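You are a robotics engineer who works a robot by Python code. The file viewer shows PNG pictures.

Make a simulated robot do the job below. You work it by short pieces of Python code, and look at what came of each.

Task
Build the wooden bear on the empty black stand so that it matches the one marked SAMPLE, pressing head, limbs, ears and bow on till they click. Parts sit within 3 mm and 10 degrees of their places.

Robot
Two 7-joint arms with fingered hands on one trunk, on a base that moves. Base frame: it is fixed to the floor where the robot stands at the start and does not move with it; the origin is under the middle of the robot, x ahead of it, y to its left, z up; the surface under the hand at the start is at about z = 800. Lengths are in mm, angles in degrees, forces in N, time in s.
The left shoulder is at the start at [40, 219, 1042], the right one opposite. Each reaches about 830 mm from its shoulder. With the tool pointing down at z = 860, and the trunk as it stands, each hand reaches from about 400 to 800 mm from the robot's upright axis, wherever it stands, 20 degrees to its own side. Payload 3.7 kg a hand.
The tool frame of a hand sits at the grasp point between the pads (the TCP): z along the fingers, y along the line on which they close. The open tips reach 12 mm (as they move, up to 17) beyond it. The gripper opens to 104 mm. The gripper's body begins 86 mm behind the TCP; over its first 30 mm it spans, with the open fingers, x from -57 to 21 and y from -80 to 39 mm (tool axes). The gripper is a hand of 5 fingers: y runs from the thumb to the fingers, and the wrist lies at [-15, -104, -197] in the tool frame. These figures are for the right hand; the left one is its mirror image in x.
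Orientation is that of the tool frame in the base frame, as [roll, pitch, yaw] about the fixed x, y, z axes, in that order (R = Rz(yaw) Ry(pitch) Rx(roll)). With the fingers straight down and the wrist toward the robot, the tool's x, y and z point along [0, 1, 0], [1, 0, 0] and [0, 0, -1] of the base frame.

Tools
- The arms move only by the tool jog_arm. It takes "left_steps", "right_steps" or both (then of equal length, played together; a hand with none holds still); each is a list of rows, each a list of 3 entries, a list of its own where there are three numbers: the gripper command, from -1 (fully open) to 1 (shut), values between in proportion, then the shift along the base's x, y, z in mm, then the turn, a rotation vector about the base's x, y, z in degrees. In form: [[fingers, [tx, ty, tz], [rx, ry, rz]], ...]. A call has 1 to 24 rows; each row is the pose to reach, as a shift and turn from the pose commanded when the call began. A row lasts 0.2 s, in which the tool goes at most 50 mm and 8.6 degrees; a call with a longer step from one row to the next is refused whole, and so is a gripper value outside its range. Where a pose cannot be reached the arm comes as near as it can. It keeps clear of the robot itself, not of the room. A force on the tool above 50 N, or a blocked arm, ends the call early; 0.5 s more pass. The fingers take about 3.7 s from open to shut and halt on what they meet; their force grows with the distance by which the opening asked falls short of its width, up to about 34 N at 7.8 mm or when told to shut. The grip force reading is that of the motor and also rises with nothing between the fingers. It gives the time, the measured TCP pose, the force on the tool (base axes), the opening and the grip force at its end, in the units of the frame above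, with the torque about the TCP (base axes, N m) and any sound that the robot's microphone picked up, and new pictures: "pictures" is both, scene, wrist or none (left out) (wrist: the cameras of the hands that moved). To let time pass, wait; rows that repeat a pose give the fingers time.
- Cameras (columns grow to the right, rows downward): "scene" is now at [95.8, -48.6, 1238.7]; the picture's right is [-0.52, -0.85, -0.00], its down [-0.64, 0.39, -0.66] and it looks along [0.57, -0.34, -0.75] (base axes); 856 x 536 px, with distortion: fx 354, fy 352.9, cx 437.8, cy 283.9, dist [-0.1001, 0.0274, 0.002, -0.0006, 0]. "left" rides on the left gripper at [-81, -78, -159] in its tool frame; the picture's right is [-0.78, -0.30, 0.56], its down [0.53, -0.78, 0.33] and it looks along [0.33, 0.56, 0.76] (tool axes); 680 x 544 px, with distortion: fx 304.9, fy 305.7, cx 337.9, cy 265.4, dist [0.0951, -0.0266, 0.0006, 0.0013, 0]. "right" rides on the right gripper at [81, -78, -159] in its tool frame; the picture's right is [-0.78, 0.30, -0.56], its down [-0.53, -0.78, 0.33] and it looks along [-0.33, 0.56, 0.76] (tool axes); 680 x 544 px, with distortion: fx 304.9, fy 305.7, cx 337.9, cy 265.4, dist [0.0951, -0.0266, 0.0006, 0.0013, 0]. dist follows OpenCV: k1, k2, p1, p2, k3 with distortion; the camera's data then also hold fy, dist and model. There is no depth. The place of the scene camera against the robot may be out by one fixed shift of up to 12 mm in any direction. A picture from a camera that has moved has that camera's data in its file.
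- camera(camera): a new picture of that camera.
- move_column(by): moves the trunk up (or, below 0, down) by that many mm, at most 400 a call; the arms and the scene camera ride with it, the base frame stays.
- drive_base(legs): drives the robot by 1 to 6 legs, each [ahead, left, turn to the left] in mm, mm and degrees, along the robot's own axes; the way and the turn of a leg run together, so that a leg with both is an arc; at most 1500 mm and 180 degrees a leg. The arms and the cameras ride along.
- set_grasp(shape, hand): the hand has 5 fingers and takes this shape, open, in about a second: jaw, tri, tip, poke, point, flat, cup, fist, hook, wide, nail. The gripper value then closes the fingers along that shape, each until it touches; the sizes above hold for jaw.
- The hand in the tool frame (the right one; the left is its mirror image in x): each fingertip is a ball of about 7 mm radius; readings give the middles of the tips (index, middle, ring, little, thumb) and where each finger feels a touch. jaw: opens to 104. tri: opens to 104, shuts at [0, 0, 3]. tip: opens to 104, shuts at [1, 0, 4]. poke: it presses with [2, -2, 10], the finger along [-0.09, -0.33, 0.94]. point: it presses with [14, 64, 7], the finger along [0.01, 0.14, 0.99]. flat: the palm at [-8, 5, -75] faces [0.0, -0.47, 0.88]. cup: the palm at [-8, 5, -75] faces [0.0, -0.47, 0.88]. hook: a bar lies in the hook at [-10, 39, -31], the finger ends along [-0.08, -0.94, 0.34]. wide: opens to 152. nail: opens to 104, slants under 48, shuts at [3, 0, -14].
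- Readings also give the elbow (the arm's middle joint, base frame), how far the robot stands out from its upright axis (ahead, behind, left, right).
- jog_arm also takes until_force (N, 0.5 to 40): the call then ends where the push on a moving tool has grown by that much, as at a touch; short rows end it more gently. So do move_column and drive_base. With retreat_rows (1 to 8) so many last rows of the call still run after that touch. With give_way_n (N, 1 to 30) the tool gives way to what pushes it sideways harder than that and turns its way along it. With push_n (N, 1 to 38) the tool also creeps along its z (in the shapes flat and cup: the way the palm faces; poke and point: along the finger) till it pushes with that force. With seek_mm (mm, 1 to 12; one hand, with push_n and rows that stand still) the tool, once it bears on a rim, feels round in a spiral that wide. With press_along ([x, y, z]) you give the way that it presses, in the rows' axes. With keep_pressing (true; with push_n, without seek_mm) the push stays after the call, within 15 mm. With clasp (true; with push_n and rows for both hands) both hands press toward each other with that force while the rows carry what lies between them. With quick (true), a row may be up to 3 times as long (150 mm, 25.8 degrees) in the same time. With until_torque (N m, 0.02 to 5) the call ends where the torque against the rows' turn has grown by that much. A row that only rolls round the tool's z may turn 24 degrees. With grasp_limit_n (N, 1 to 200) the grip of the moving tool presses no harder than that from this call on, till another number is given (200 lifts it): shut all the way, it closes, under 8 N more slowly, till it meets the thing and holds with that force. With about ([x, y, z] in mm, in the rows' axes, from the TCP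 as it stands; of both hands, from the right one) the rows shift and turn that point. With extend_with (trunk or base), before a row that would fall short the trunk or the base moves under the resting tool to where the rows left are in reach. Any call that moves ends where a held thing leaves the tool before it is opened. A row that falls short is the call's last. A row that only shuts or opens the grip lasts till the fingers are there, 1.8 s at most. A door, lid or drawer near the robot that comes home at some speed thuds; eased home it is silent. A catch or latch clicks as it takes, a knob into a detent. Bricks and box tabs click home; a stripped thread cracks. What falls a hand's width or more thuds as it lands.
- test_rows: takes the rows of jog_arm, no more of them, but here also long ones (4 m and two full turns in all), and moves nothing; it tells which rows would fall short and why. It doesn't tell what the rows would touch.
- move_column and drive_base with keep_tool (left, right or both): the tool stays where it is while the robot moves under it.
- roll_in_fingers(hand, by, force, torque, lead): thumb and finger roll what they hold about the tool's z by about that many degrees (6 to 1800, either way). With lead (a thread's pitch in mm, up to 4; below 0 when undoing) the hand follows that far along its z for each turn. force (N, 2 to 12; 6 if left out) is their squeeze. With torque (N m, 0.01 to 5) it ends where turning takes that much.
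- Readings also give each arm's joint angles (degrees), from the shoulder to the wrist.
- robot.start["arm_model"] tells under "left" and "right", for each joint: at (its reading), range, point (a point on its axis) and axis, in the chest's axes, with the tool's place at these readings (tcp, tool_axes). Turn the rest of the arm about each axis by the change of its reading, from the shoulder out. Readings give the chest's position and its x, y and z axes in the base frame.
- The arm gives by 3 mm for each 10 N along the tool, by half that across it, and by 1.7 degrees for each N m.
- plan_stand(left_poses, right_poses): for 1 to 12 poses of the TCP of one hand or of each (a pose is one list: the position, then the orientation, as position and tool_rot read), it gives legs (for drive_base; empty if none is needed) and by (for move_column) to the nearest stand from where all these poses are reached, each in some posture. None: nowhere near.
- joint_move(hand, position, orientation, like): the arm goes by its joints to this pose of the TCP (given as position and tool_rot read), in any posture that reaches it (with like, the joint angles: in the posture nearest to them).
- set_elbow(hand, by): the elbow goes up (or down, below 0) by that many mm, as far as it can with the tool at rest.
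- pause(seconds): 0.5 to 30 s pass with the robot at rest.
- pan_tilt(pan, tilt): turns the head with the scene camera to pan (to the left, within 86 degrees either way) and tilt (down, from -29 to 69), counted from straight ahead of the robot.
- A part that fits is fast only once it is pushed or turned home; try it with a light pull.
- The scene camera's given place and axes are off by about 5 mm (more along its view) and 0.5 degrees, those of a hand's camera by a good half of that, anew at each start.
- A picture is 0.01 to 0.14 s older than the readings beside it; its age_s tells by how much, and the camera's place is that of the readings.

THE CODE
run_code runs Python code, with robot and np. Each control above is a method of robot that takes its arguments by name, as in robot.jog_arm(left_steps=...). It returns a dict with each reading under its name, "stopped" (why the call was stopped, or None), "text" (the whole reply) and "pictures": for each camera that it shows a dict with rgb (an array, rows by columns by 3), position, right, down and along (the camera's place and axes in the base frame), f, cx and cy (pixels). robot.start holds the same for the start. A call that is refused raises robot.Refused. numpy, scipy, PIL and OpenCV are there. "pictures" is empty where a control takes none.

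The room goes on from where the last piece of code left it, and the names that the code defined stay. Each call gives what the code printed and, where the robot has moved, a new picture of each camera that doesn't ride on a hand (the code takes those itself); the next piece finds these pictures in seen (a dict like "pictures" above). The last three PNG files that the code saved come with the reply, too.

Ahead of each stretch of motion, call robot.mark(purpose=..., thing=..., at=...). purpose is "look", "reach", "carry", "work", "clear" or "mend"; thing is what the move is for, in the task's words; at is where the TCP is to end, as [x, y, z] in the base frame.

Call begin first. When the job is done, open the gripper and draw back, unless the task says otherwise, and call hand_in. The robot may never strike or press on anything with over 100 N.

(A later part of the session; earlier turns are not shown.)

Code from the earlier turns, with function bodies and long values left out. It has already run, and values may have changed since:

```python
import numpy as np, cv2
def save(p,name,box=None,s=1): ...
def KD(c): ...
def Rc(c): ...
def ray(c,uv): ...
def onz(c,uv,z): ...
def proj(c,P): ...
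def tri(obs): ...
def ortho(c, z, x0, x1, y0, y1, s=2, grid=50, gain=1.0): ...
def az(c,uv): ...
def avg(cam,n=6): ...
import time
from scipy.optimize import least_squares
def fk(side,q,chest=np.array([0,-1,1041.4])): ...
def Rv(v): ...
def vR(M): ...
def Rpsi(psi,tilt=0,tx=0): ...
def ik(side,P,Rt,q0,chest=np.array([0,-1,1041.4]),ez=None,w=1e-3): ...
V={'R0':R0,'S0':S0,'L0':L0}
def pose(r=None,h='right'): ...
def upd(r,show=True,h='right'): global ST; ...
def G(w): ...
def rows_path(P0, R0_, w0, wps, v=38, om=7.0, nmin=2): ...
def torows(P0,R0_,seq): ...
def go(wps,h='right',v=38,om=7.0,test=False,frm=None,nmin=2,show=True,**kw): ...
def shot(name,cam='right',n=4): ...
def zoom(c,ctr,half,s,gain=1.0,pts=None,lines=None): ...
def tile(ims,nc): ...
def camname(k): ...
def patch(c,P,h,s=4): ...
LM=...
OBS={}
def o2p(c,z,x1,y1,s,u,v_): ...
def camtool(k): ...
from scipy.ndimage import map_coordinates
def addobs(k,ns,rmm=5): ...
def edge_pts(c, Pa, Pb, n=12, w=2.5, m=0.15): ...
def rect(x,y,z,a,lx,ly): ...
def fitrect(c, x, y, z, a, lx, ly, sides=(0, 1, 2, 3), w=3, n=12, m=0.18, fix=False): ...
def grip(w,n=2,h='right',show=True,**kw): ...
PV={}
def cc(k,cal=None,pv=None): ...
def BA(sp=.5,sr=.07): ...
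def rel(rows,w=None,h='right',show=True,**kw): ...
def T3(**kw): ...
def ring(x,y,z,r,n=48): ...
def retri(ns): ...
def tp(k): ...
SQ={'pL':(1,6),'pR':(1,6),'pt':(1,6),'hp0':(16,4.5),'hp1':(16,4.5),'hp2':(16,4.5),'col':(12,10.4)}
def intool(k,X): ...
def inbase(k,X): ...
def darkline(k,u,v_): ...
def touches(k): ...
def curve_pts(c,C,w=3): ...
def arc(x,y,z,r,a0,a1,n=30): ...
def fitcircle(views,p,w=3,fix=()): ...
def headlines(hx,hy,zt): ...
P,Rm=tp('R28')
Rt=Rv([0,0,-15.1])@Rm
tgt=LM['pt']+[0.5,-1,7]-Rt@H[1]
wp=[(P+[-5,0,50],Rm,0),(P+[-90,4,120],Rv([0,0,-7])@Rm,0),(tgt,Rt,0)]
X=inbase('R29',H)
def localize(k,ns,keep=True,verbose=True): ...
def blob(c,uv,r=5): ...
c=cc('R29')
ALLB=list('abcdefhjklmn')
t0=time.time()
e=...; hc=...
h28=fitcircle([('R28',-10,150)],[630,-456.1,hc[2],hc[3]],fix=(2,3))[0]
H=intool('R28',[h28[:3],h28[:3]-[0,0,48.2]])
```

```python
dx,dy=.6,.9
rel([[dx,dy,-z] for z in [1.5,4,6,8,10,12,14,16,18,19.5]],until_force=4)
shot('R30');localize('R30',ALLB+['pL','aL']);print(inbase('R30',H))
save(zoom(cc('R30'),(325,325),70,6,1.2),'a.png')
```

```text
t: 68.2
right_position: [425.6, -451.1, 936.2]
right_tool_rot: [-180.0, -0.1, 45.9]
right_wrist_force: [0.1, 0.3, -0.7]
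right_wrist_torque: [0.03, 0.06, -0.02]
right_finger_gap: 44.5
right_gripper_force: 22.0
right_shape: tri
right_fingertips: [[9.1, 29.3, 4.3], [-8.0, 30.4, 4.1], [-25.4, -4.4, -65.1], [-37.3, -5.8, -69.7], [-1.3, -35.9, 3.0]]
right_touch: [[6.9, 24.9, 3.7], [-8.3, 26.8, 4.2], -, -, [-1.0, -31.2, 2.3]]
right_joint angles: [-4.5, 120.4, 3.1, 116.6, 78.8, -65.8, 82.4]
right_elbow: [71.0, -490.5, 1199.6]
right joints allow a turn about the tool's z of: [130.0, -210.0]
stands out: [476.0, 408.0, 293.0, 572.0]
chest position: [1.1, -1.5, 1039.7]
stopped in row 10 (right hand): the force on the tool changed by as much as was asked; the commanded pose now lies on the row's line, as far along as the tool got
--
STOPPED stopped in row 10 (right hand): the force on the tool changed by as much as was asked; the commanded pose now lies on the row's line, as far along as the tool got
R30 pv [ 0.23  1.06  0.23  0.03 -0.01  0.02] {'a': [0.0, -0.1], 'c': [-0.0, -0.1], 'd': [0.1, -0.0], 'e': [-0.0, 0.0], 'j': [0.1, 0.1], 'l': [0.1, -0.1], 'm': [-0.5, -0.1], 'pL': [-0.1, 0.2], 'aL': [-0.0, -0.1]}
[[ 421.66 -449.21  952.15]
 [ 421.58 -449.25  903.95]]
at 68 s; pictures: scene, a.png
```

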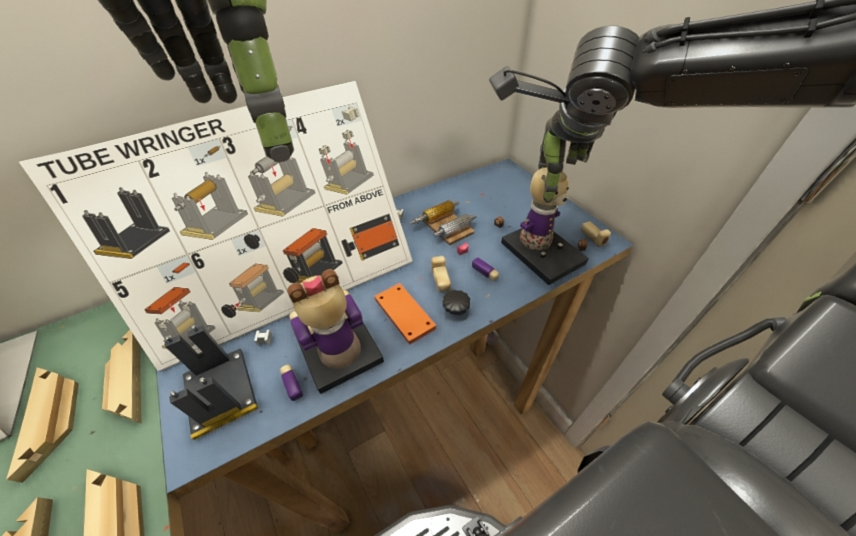

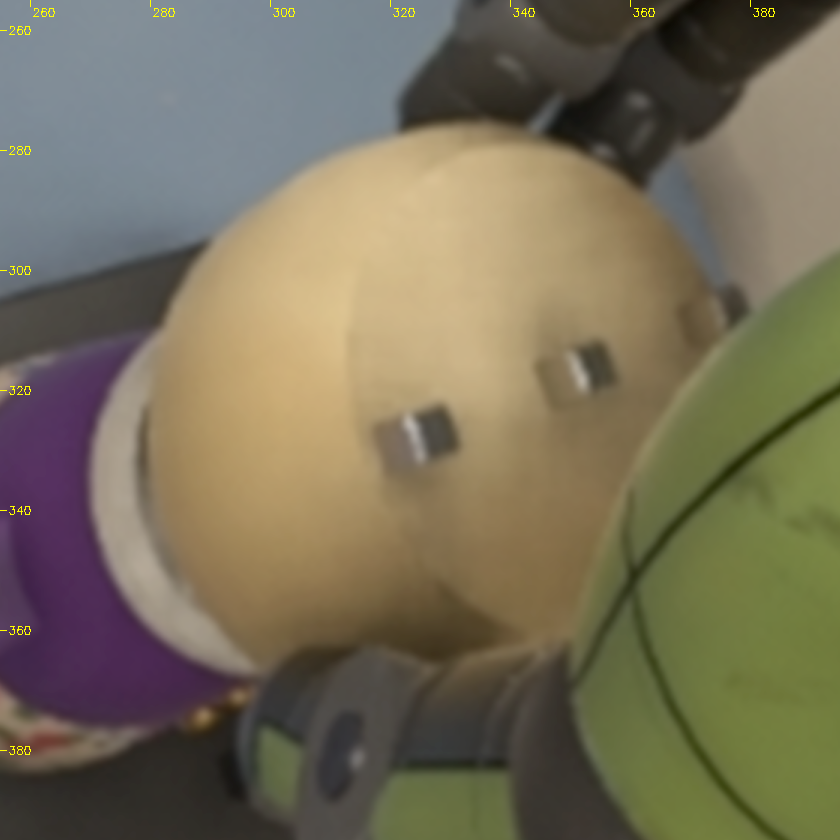

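```python
robot.mark(purpose='work',thing='head, pressed on till it clicks',at=[425,-451,930])
rel([[0,0,0]]*5,push_n=18,press_along=[0,0,-1])
shot('R31');localize('R31',ALLB+['pL','aL']);print(inbase('R31',H))
save(zoom(cc('R31'),(325,325),70,6,1.2),'a.png')
```

```text
t: 69.7
right_position: [426.2, -449.8, 928.6]
right_tool_rot: [179.5, -0.4, 46.0]
right_wrist_force: [-0.4, 0.3, 14.8]
right_mean force: [-0.89, 0.04, 9.41]
right_wrist_torque: [0.06, 0.13, 0.02]
right_finger_gap: 45.1
right_gripper_force: 22.4
right_shape: tri
right_fingertips: [[9.1, 29.3, 4.3], [-9.3, 30.2, 3.9], [-25.4, -4.4, -65.1], [-37.3, -5.8, -69.7], [-0.5, -35.9, 3.4]]
right_touch: [[7.5, 25.5, 4.2], [-8.8, 25.9, 3.5], -, -, [-0.4, -30.9, 2.9]]
right_joint angles: [-5.2, 119.7, 2.7, 117.0, 76.8, -65.1, 83.7]
right_elbow: [75.0, -494.4, 1195.9]
right joints allow a turn about the tool's z of: [130.0, -140.0]
stands out: [476.0, 409.0, 294.0, 572.0]
chest position: [-1.2, 0.1, 1040.0]
heard: snap
--
R31 pv [ 1.2   0.41  0.14  0.02 -0.02  0.03] {'c': [0.0, -0.0], 'd': [0.1, -0.1], 'j': [0.0, 0.1], 'l': [-0.0, -0.1], 'm': [-0.4, -0.0], 'pL': [-0.1, 0.2], 'aL': [0.0, -0.3]}
[[ 421.75 -448.77  945.68]
 [ 422.14 -449.04  897.49]]
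at 70 s; pictures: scene, a.png
```

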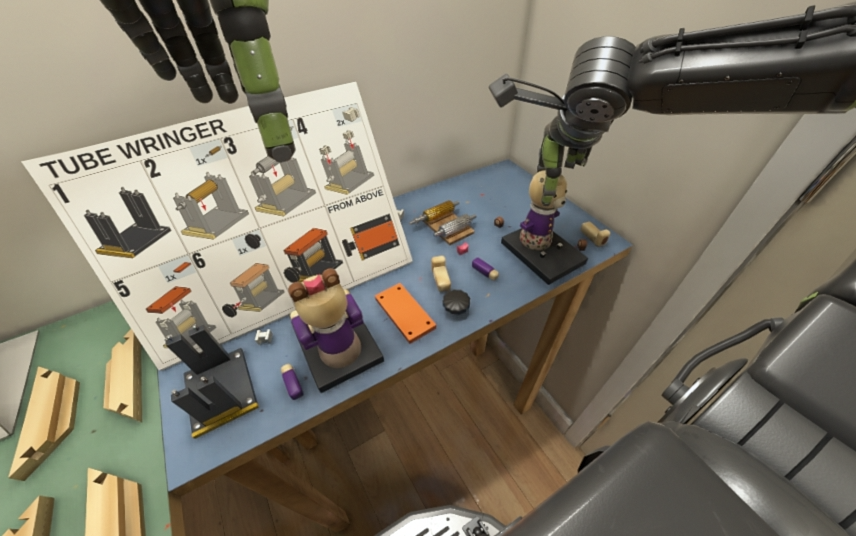

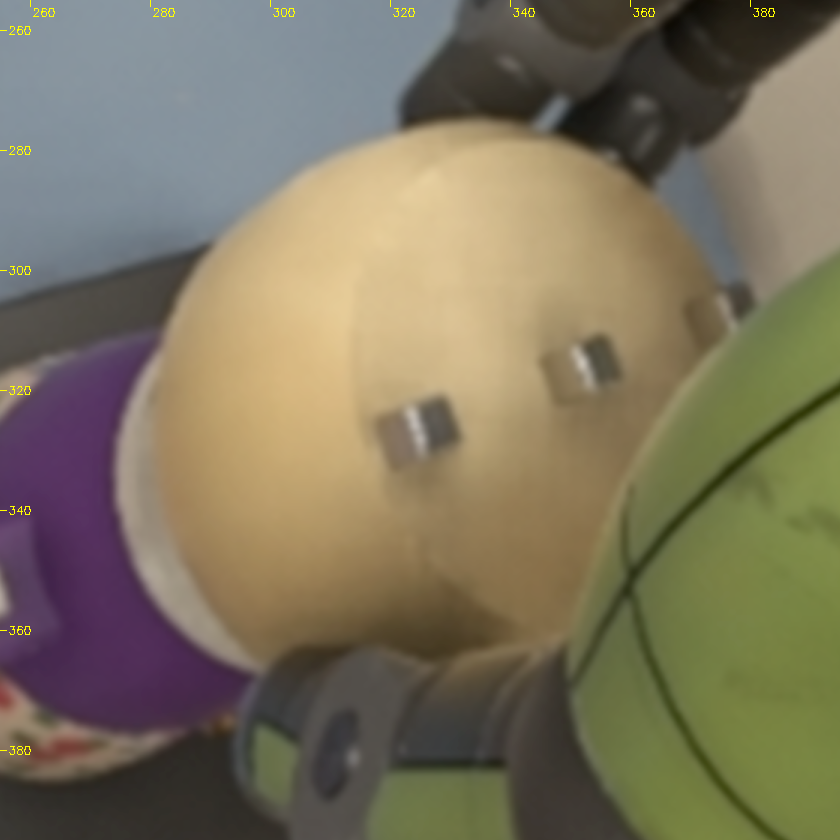

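```python
robot.mark(purpose='work',thing='head, light pull to check the fit',at=[426,-450,931])
rel([[0,0,0]]*5,push_n=2.5,press_along=[0,0,1])
shot('R32');localize('R32',ALLB+['pL','aL']);print(inbase('R32',H))
save(zoom(cc('R32'),(325,325),70,6,1.2),'a.png')
```

```text
t: 71.0
right_position: [424.6, -450.9, 933.3]
right_tool_rot: [180.0, -0.1, 45.8]
right_wrist_force: [-1.2, -0.8, -4.4]
right_mean force: [-0.86, -0.32, -0.89]
right_wrist_torque: [-0.03, 0.02, 0.03]
right_finger_gap: 44.7
right_gripper_force: 22.0
right_shape: tri
right_fingertips: [[9.1, 29.3, 4.3], [-9.3, 30.2, 3.9], [-25.4, -4.4, -65.1], [-37.3, -5.8, -69.7], [0.5, -36.6, 2.8]]
right_touch: [[6.3, 25.1, 3.1], [-9.0, 24.4, 4.0], -, -, [1.7, -31.1, 3.4]]
right_joint angles: [-4.7, 120.2, 3.2, 116.8, 78.2, -65.8, 82.8]
right_elbow: [73.1, -495.0, 1199.3]
right joints allow a turn about the tool's z of: [130.0, -140.0]
stands out: [476.0, 408.0, 293.0, 573.0]
chest position: [1.1, -3.7, 1040.9]
--
R32 pv [ 0.4   0.2   0.38 -0.   -0.02  0.01] {'c': [0.0, -0.1], 'd': [0.1, -0.0], 'e': [-0.0, -0.0], 'j': [0.1, 0.1], 'l': [0.0, -0.1], 'm': [-0.1, -0.1], 'pL': [-0.0, 0.2], 'aL': [-0.1, -0.1]}
[[ 421.69 -449.52  949.44]
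 [ 421.59 -449.57  901.24]]
at 71 s; pictures: scene, a.png
```

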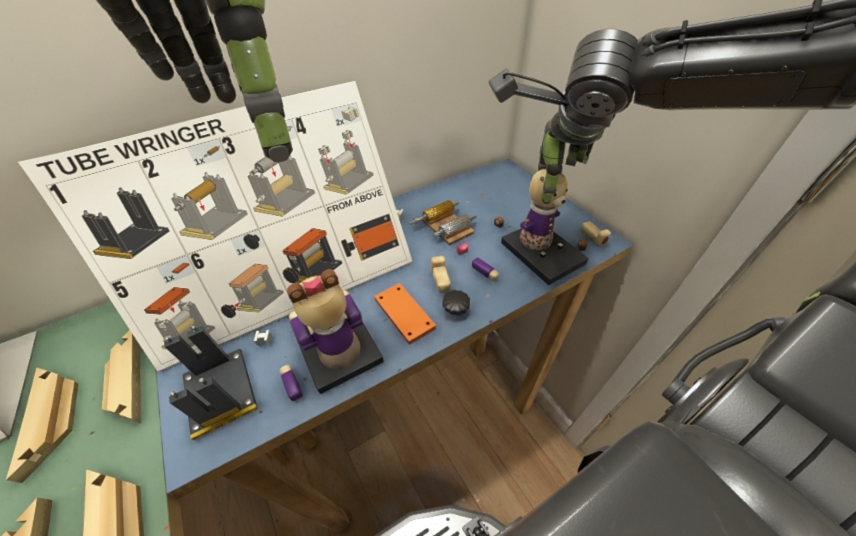

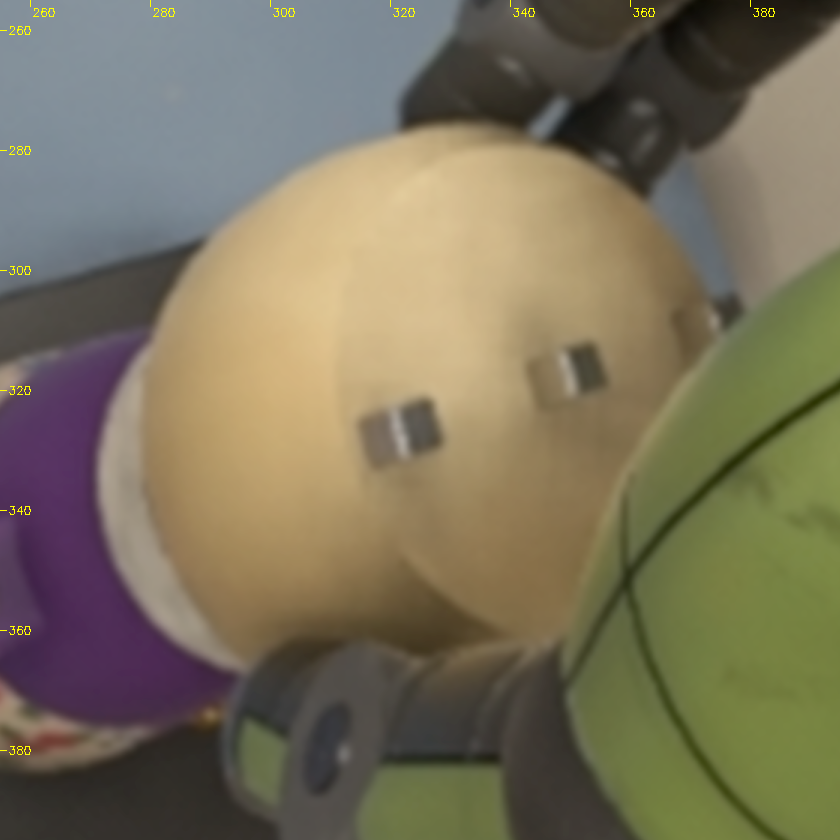

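```python
save(tile([zoom(cc(k),P_,h,280/h,1.2) for k,P_,h in(('R1',[378,-566,812],56),('R5',[378,-566,812],56),('R13',[378,-566,812],56),('R5',[442,-250,812],70),('R0',[442,-250,812],35),('L0',[442,-250,812],35))],3),'a.png')
save(tile([zoom(cc(k),P_,h,280/h,1.2) for k,P_,h in(('R1',[415,-325,808],56),('R5',[415,-325,808],56),('R13',[415,-325,808],70),('R31',[415,-325,808],56),('S0',[415,-325,808],20),('S0',[378,-566,812],20))],3),'b.png')
for k in('L0','S0'): print(k,fitrect(cc(k),415,-56,816.5,0,126,96,sides=(1,2,3) if k=='S0' else (0,1,2,3),w=3,n=40,m=.02))
save(tile([ortho(cc('L0'),816.5,340,500,-130,50,4,10,1.3),ortho(cc('S0'),816.5,340,500,-130,50,4,10,1.3),ortho(cc('R0'),816.5,340,500,-130,50,4,10,1.3),ortho(cc('L0'),880,340,500,-130,50,4,10,1.3)],2),'r.png')
```

```text
L0 (array([413.06, -59.44,  -0.53, 127.78,  96.42]), 0.14)
S0 (array([413.73, -58.21,  -0.56, 126.01,  95.71]), 0.14)
at 71 s; pictures: a.png, b.png, r.png
```

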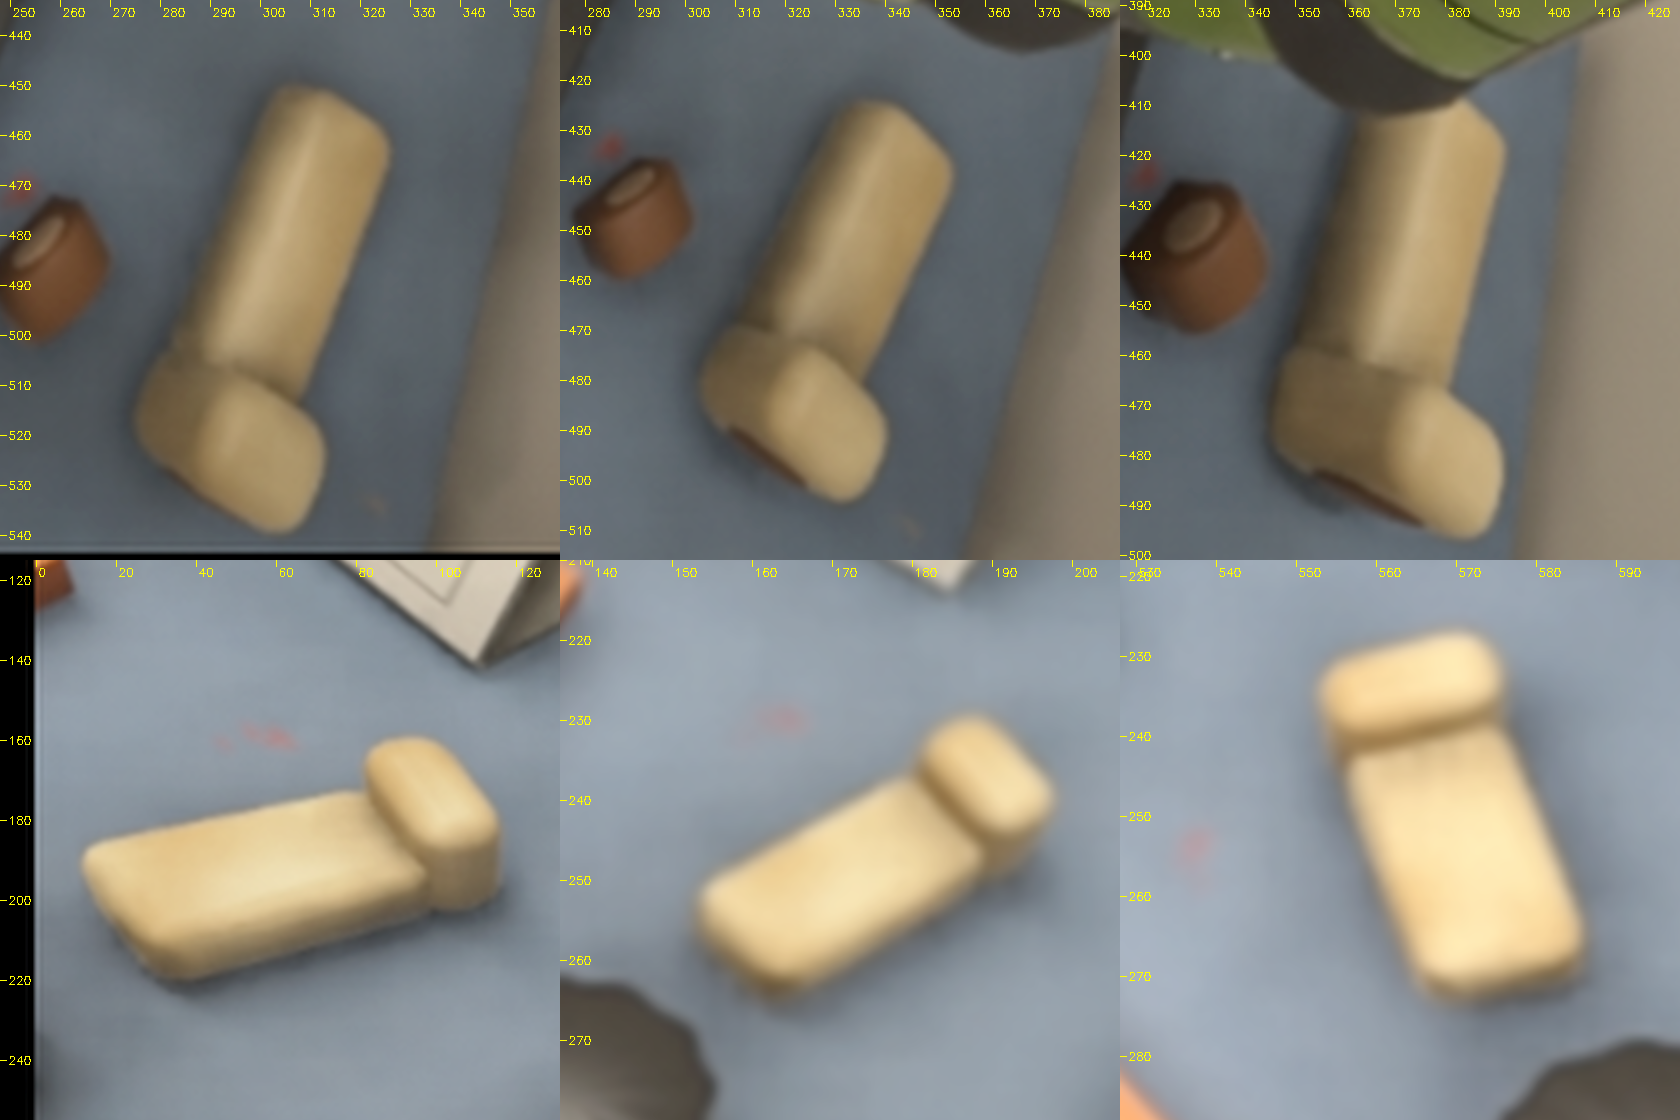

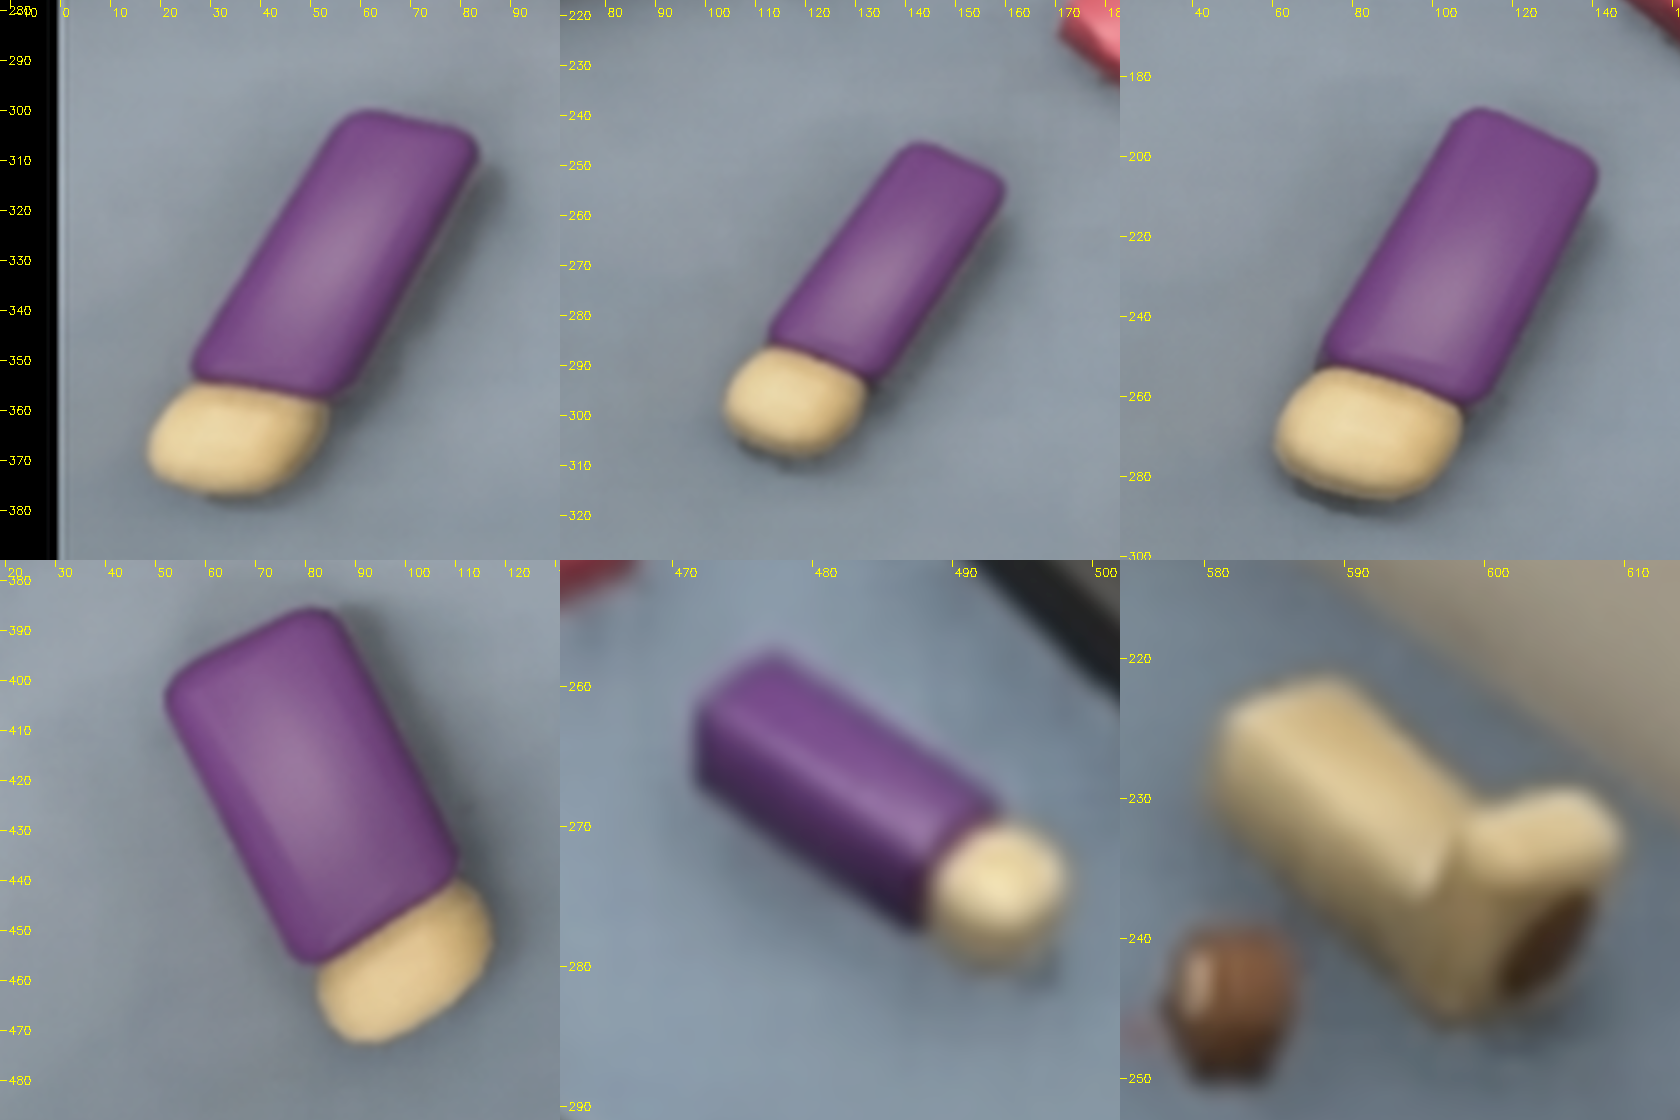

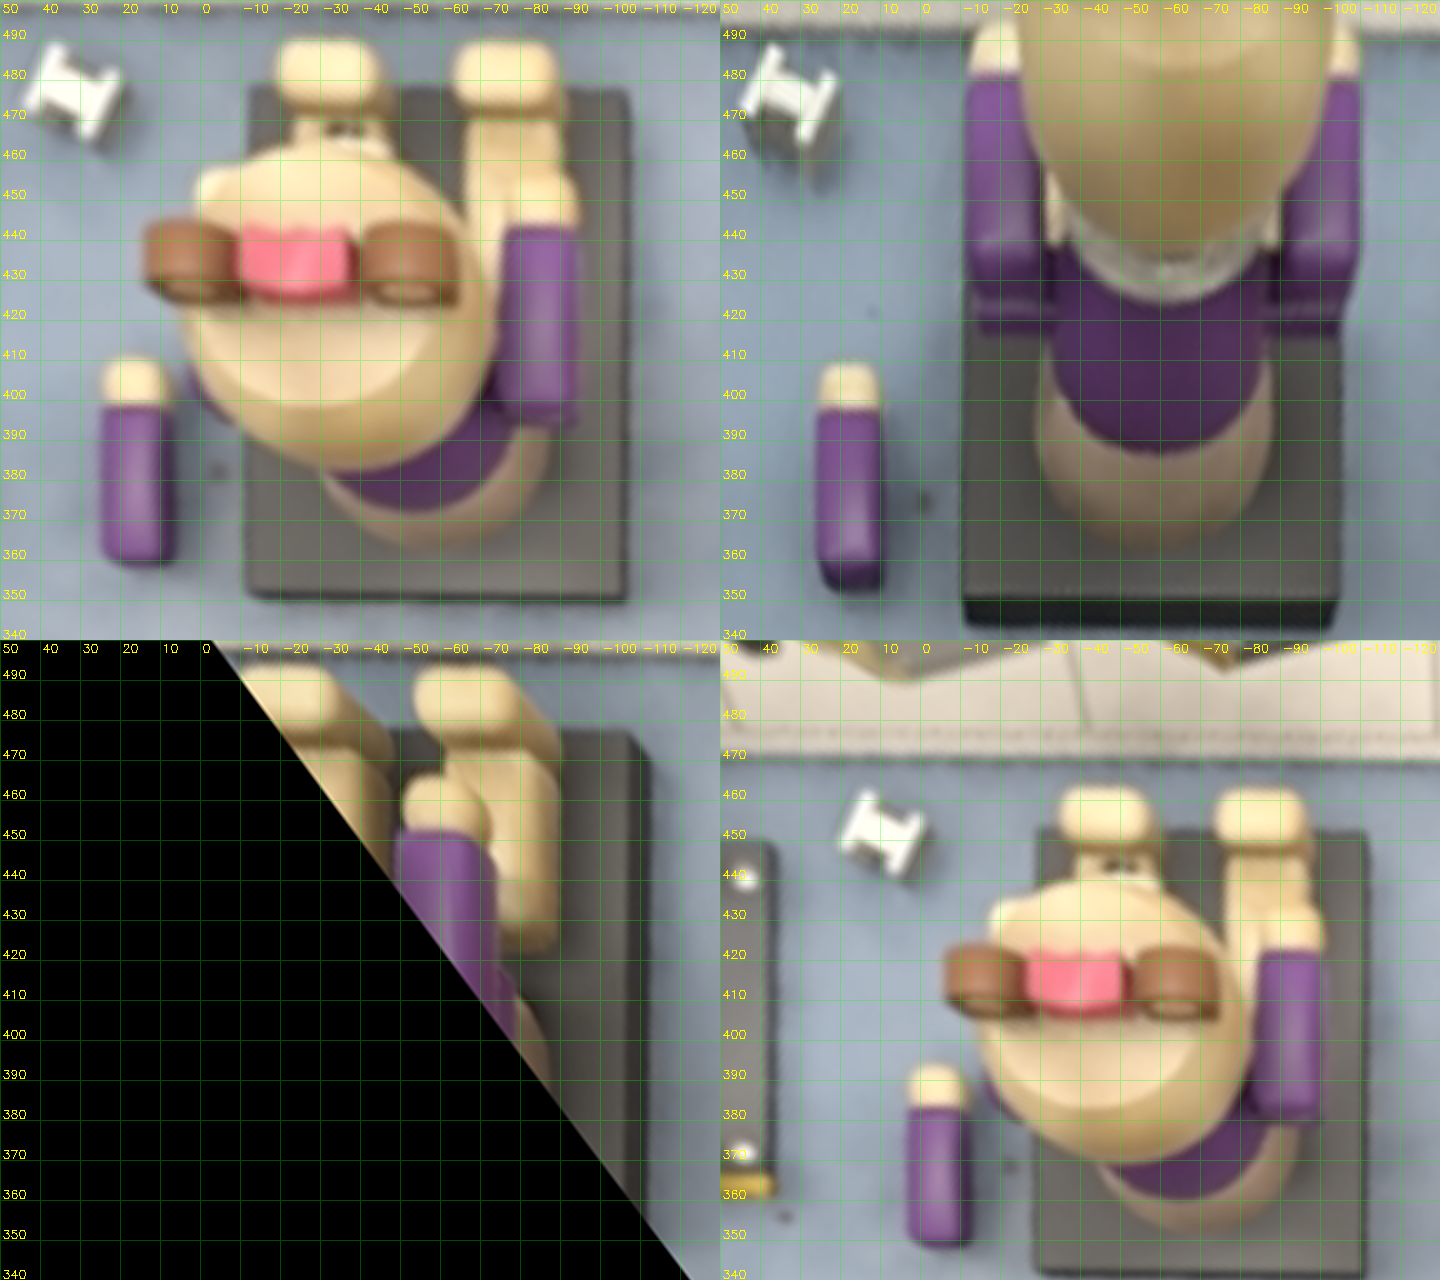

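```python
from scipy.spatial import ConvexHull
_g=np.linspace(-1,1,15);_A,_B=np.meshgrid(_g,_g);_A=_A.ravel();_B=_B.ravel();_O=np.ones_like(_A)
CUBE=np.unique(np.concatenate([np.c_[s*_O,_A,_B] for s in(1,-1)]+[np.c_[_A,s*_O,_B] for s in(1,-1)]+[np.c_[_A,_B,s*_O] for s in(1,-1)]).round(6),axis=0)
def sq(cx,cz,hx,hy,hz,e,cy=0): return CUBE/(np.abs(CUBE)**e).sum(1,keepdims=True)**(1/e)*[hx,hy,hz]+[cx,cy,cz]
def m_limb(d): return [sq(0,d[2],d[0],d[1],d[2],d[3]),sq(d[4],d[7],d[5],d[6],d[7],d[8])]
def Rp(p): return Rv([0,0,p[3]])@Rv([0,p[4],0])@Rv([p[5],0,0])
def place(prims,p): Rm=Rp(p);return [X@Rm.T+p[:3] for X in prims]
def silh(c,W,step=2.0):
    U=[proj(c,X) for X in W];Hs=[ConvexHull(u).vertices for u in U];out=[]
    for i,(u,h) in enumerate(zip(U,Hs)):
        a=h;b=np.roll(h,-1);Ln=np.linalg.norm(u[b]-u[a],axis=1);s=np.r_[0,np.cumsum(Ln)]
        ss=np.arange(0,s[-1],max(step,s[-1]/90));j=np.searchsorted(s,ss,'right')-1;t=(ss-s[j])/Ln[j]
        X=W[i][a[j]]*(1-t[:,None])+W[i][b[j]]*t[:,None];q=proj(c,X);d=(u[b[j]]-u[a[j]])/Ln[j][:,None];n=np.c_[d[:,1],-d[:,0]]
        ok=np.ones(len(q),bool)
        for m in range(len(W)):
            if m!=i:
                poly=U[m][Hs[m]].astype(np.float32);ok&=np.array([cv2.pointPolygonTest(poly,(float(x),float(y)),True)<-1.5 for x,y in q])
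        out.append((a[j][ok],b[j][ok],t[ok],q[ok],n[ok]))
    return out
CH={'purple':lambda I:(I[...,0]-I[...,1])*1.5,'wood':lambda I:I[...,0]-I[...,2],'red':lambda I:(I[...,0]-I[...,1])*1.2,'brown':lambda I:I[...,0]-I[...,2]}
def findedges(c,q,n,ch,w,thr=3.0):
    s=np.arange(-w,w+.01,.2);Q=(q[:,None]+s[None,:,None]*n[:,None]).astype(np.float32)
    if len(q)==0: return q,np.zeros(0,bool)
    im=cv2.GaussianBlur(CH[ch](c['rgb'].astype(np.float32)),(0,0),.6)
    I=map_coordinates(im,[Q[...,1],Q[...,0]],order=1,mode='nearest');g=-(I[:,5:]-I[:,:-5]);sm=(s[5:]+s[:-5])/2;i=g.argmax(1);gm=g.max(1)
    wt=np.clip(g-.6*gm[:,None],0,None)*(np.abs(sm[None]-sm[i][:,None])<1.3);off=(wt*sm).sum(1)/(wt.sum(1)+1e-9)
    ok=(gm>thr)&(i>0)&(i<g.shape[1]-1)&(Q[...,0].min(1)>1)&(Q[...,1].min(1)>1)&(Q[...,0].max(1)<im.shape[1]-2)&(Q[...,1].max(1)<im.shape[0]-2)
    e=q+off[:,None]*n
    if 'mask' in c: ok&=~c['mask'][np.clip(e[:,1].round().astype(int),0,im.shape[0]-1),np.clip(e[:,0].round().astype(int),0,im.shape[1]-1)]
    return e,ok
def fitpart(model,dims,chs,items,free=(0,1,3),fd=(),w=4,its=5,prior=None,verbose=True):
    # items: list of (pose6,[views])
    dims=np.array(dims,float);ps=[np.array(p,float) for p,_ in items];p00=[p.copy() for p in ps];free=list(free);fd=list(fd);d0=dims.copy()
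    C={k:cc(k) for _,vs in items for k in vs};bias=np.zeros(len(chs))
    for it in range(its):
        D=[]
        for j,(_,vs) in enumerate(items):
            W=place(model(dims),ps[j])
            for k in vs:
                for i,(a,b,t,q,n) in enumerate(silh(C[k],W)):
                    if chs[i] is None: continue
                    e,ok=findedges(C[k],q,n,chs[i],w if it<2 else 2.6);D.append((j,k,i,a[ok],b[ok],t[ok][:,None],e[ok],n[ok]))
        def unpack(x):
            d=dims.copy();d[fd]=x[:len(fd)];pp=[]
            for j in range(len(ps)): p=ps[j].copy();p[free]=x[len(fd)+j*len(free):len(fd)+(j+1)*len(free)];pp.append(p)
            return d,pp,x[-len(chs):]
        def f(x):
            d,pp,bi=unpack(x);M=model(d);Ws=[place(M,p) for p in pp]
            r=[(((proj(C[k],Ws[j][i][a]*(1-t)+Ws[j][i][b]*t)-e)*n).sum(1)+bi[i]) for j,k,i,a,b,t,e,n in D if len(a)]
            r.append((d-d0)[fd]*.1);r.append(bi*3)
            if prior is not None: r+= [((p-p0)/prior)[free] for p,p0 in zip(pp,p00)]
            return np.concatenate(r)
        s=least_squares(f,np.concatenate([dims[fd]]+[p[free] for p in ps]+[bias]),loss='cauchy' if it>1 else 'soft_l1',f_scale=.4,max_nfev=12)
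        dims,ps,bias=unpack(s.x)
    if verbose:
        sd=np.sqrt(np.diag(np.linalg.pinv(s.jac.T@s.jac)))*.6
        print('n',len(s.fun),'med',np.median(np.abs(s.fun)).round(2),'bias',bias,'sd',sd[len(fd):len(fd)+len(free)]);
        if fd: print('dims',dims)
        for p in ps: print('pose',p)
    return dims,ps
def showfit(k,model,dims,p,h=None,size=560,gain=1.2,extra=[]):
    c=cc(k);W=place(model(dims),np.array(p));u=proj(c,np.concatenate(W));ctr=(u.max(0)+u.min(0))/2;h=h or int((u.max(0)-u.min(0)).max()*.7+4)
    im=zoom(c,ctr,h,size/2/h,gain,pts=extra);x0,y0=int(round(ctr[0]-h)),int(round(ctr[1]-h))
    for a,b,t,q,n in silh(c,W):
        for x in q: cv2.circle(im,tuple(np.round((x-[x0,y0])*size/2/h).astype(int).tolist()),1,(0,255,0),-1)
    return im
ZT=800.6
t0=time.time()
va=['R1','R5','R13','R31','R23','R7','R12','S0']
dA,(pA,)=fitpart(m_limb,[20,8,8,7,25,7,8,8,3.5],['purple','wood'],[([419,-326,ZT,190,0,0],va)],fd=range(9),w=6,its=7)
dL,(pLR,pLL)=fitpart(m_limb,[24,11,10,6,29,8,12,15,4],['wood','wood'],[([387,-563,ZT,175,0,0],['R1','R5','R12','S0']),([437,-248,ZT,-18,0,0],['R5','R0','L0','S0','R6'])],fd=range(9),w=6,its=7)
print(time.time()-t0)
save(tile([showfit(k,m_limb,dA,pA) for k in('R1','R13','R31','R23','R7','S0')],3),'a.png')
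save(tile([showfit(k,m_limb,dL,pLR) for k in('R1','R12','S0')]+[showfit(k,m_limb,dL,pLL) for k in('R5','R0','S0')],3),'b.png')
```

```text
code45:5: RuntimeWarning: divide by zero encountered in power
  def sq(cx,cz,hx,hy,hz,e,cy=0): return CUBE/(np.abs(CUBE)**e).sum(1,keepdims=True)**(1/e)*[hx,hy,hz]+[cx,cy,cz]
code45:5: RuntimeWarning: divide by zero encountered in divide
  def sq(cx,cz,hx,hy,hz,e,cy=0): return CUBE/(np.abs(CUBE)**e).sum(1,keepdims=True)**(1/e)*[hx,hy,hz]+[cx,cy,cz]
code45:5: RuntimeWarning: invalid value encountered in divide
  def sq(cx,cz,hx,hy,hz,e,cy=0): return CUBE/(np.abs(CUBE)**e).sum(1,keepdims=True)**(1/e)*[hx,hy,hz]+[cx,cy,cz]
code45:8: RuntimeWarning: invalid value encountered in matmul
  def place(prims,p): Rm=Rp(p);return [X@Rm.T+p[:3] for X in prims]
n 737 med 0.14 bias [-0.88 -0.47] sd [0.19 0.05 0.07]
dims [20.77  8.7   8.8   6.54 24.53  7.79  8.11  9.01  2.53]
pose [ 420.37 -329.1   800.6   191.95    0.      0.  ]
n 735 med 0.23 bias [-0.23  0.04] sd [0.43 0.14 0.3 ]
dims [23.16 10.57  9.83  6.85 26.53  7.19 11.72 16.57  4.56]
pose [ 383.29 -565.69  800.6   171.64    0.      0.  ]
pose [ 435.48 -254.71  800.6   -19.9     0.      0.  ]
1.546323299407959
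at 71 s; pictures: a.png, b.png
```

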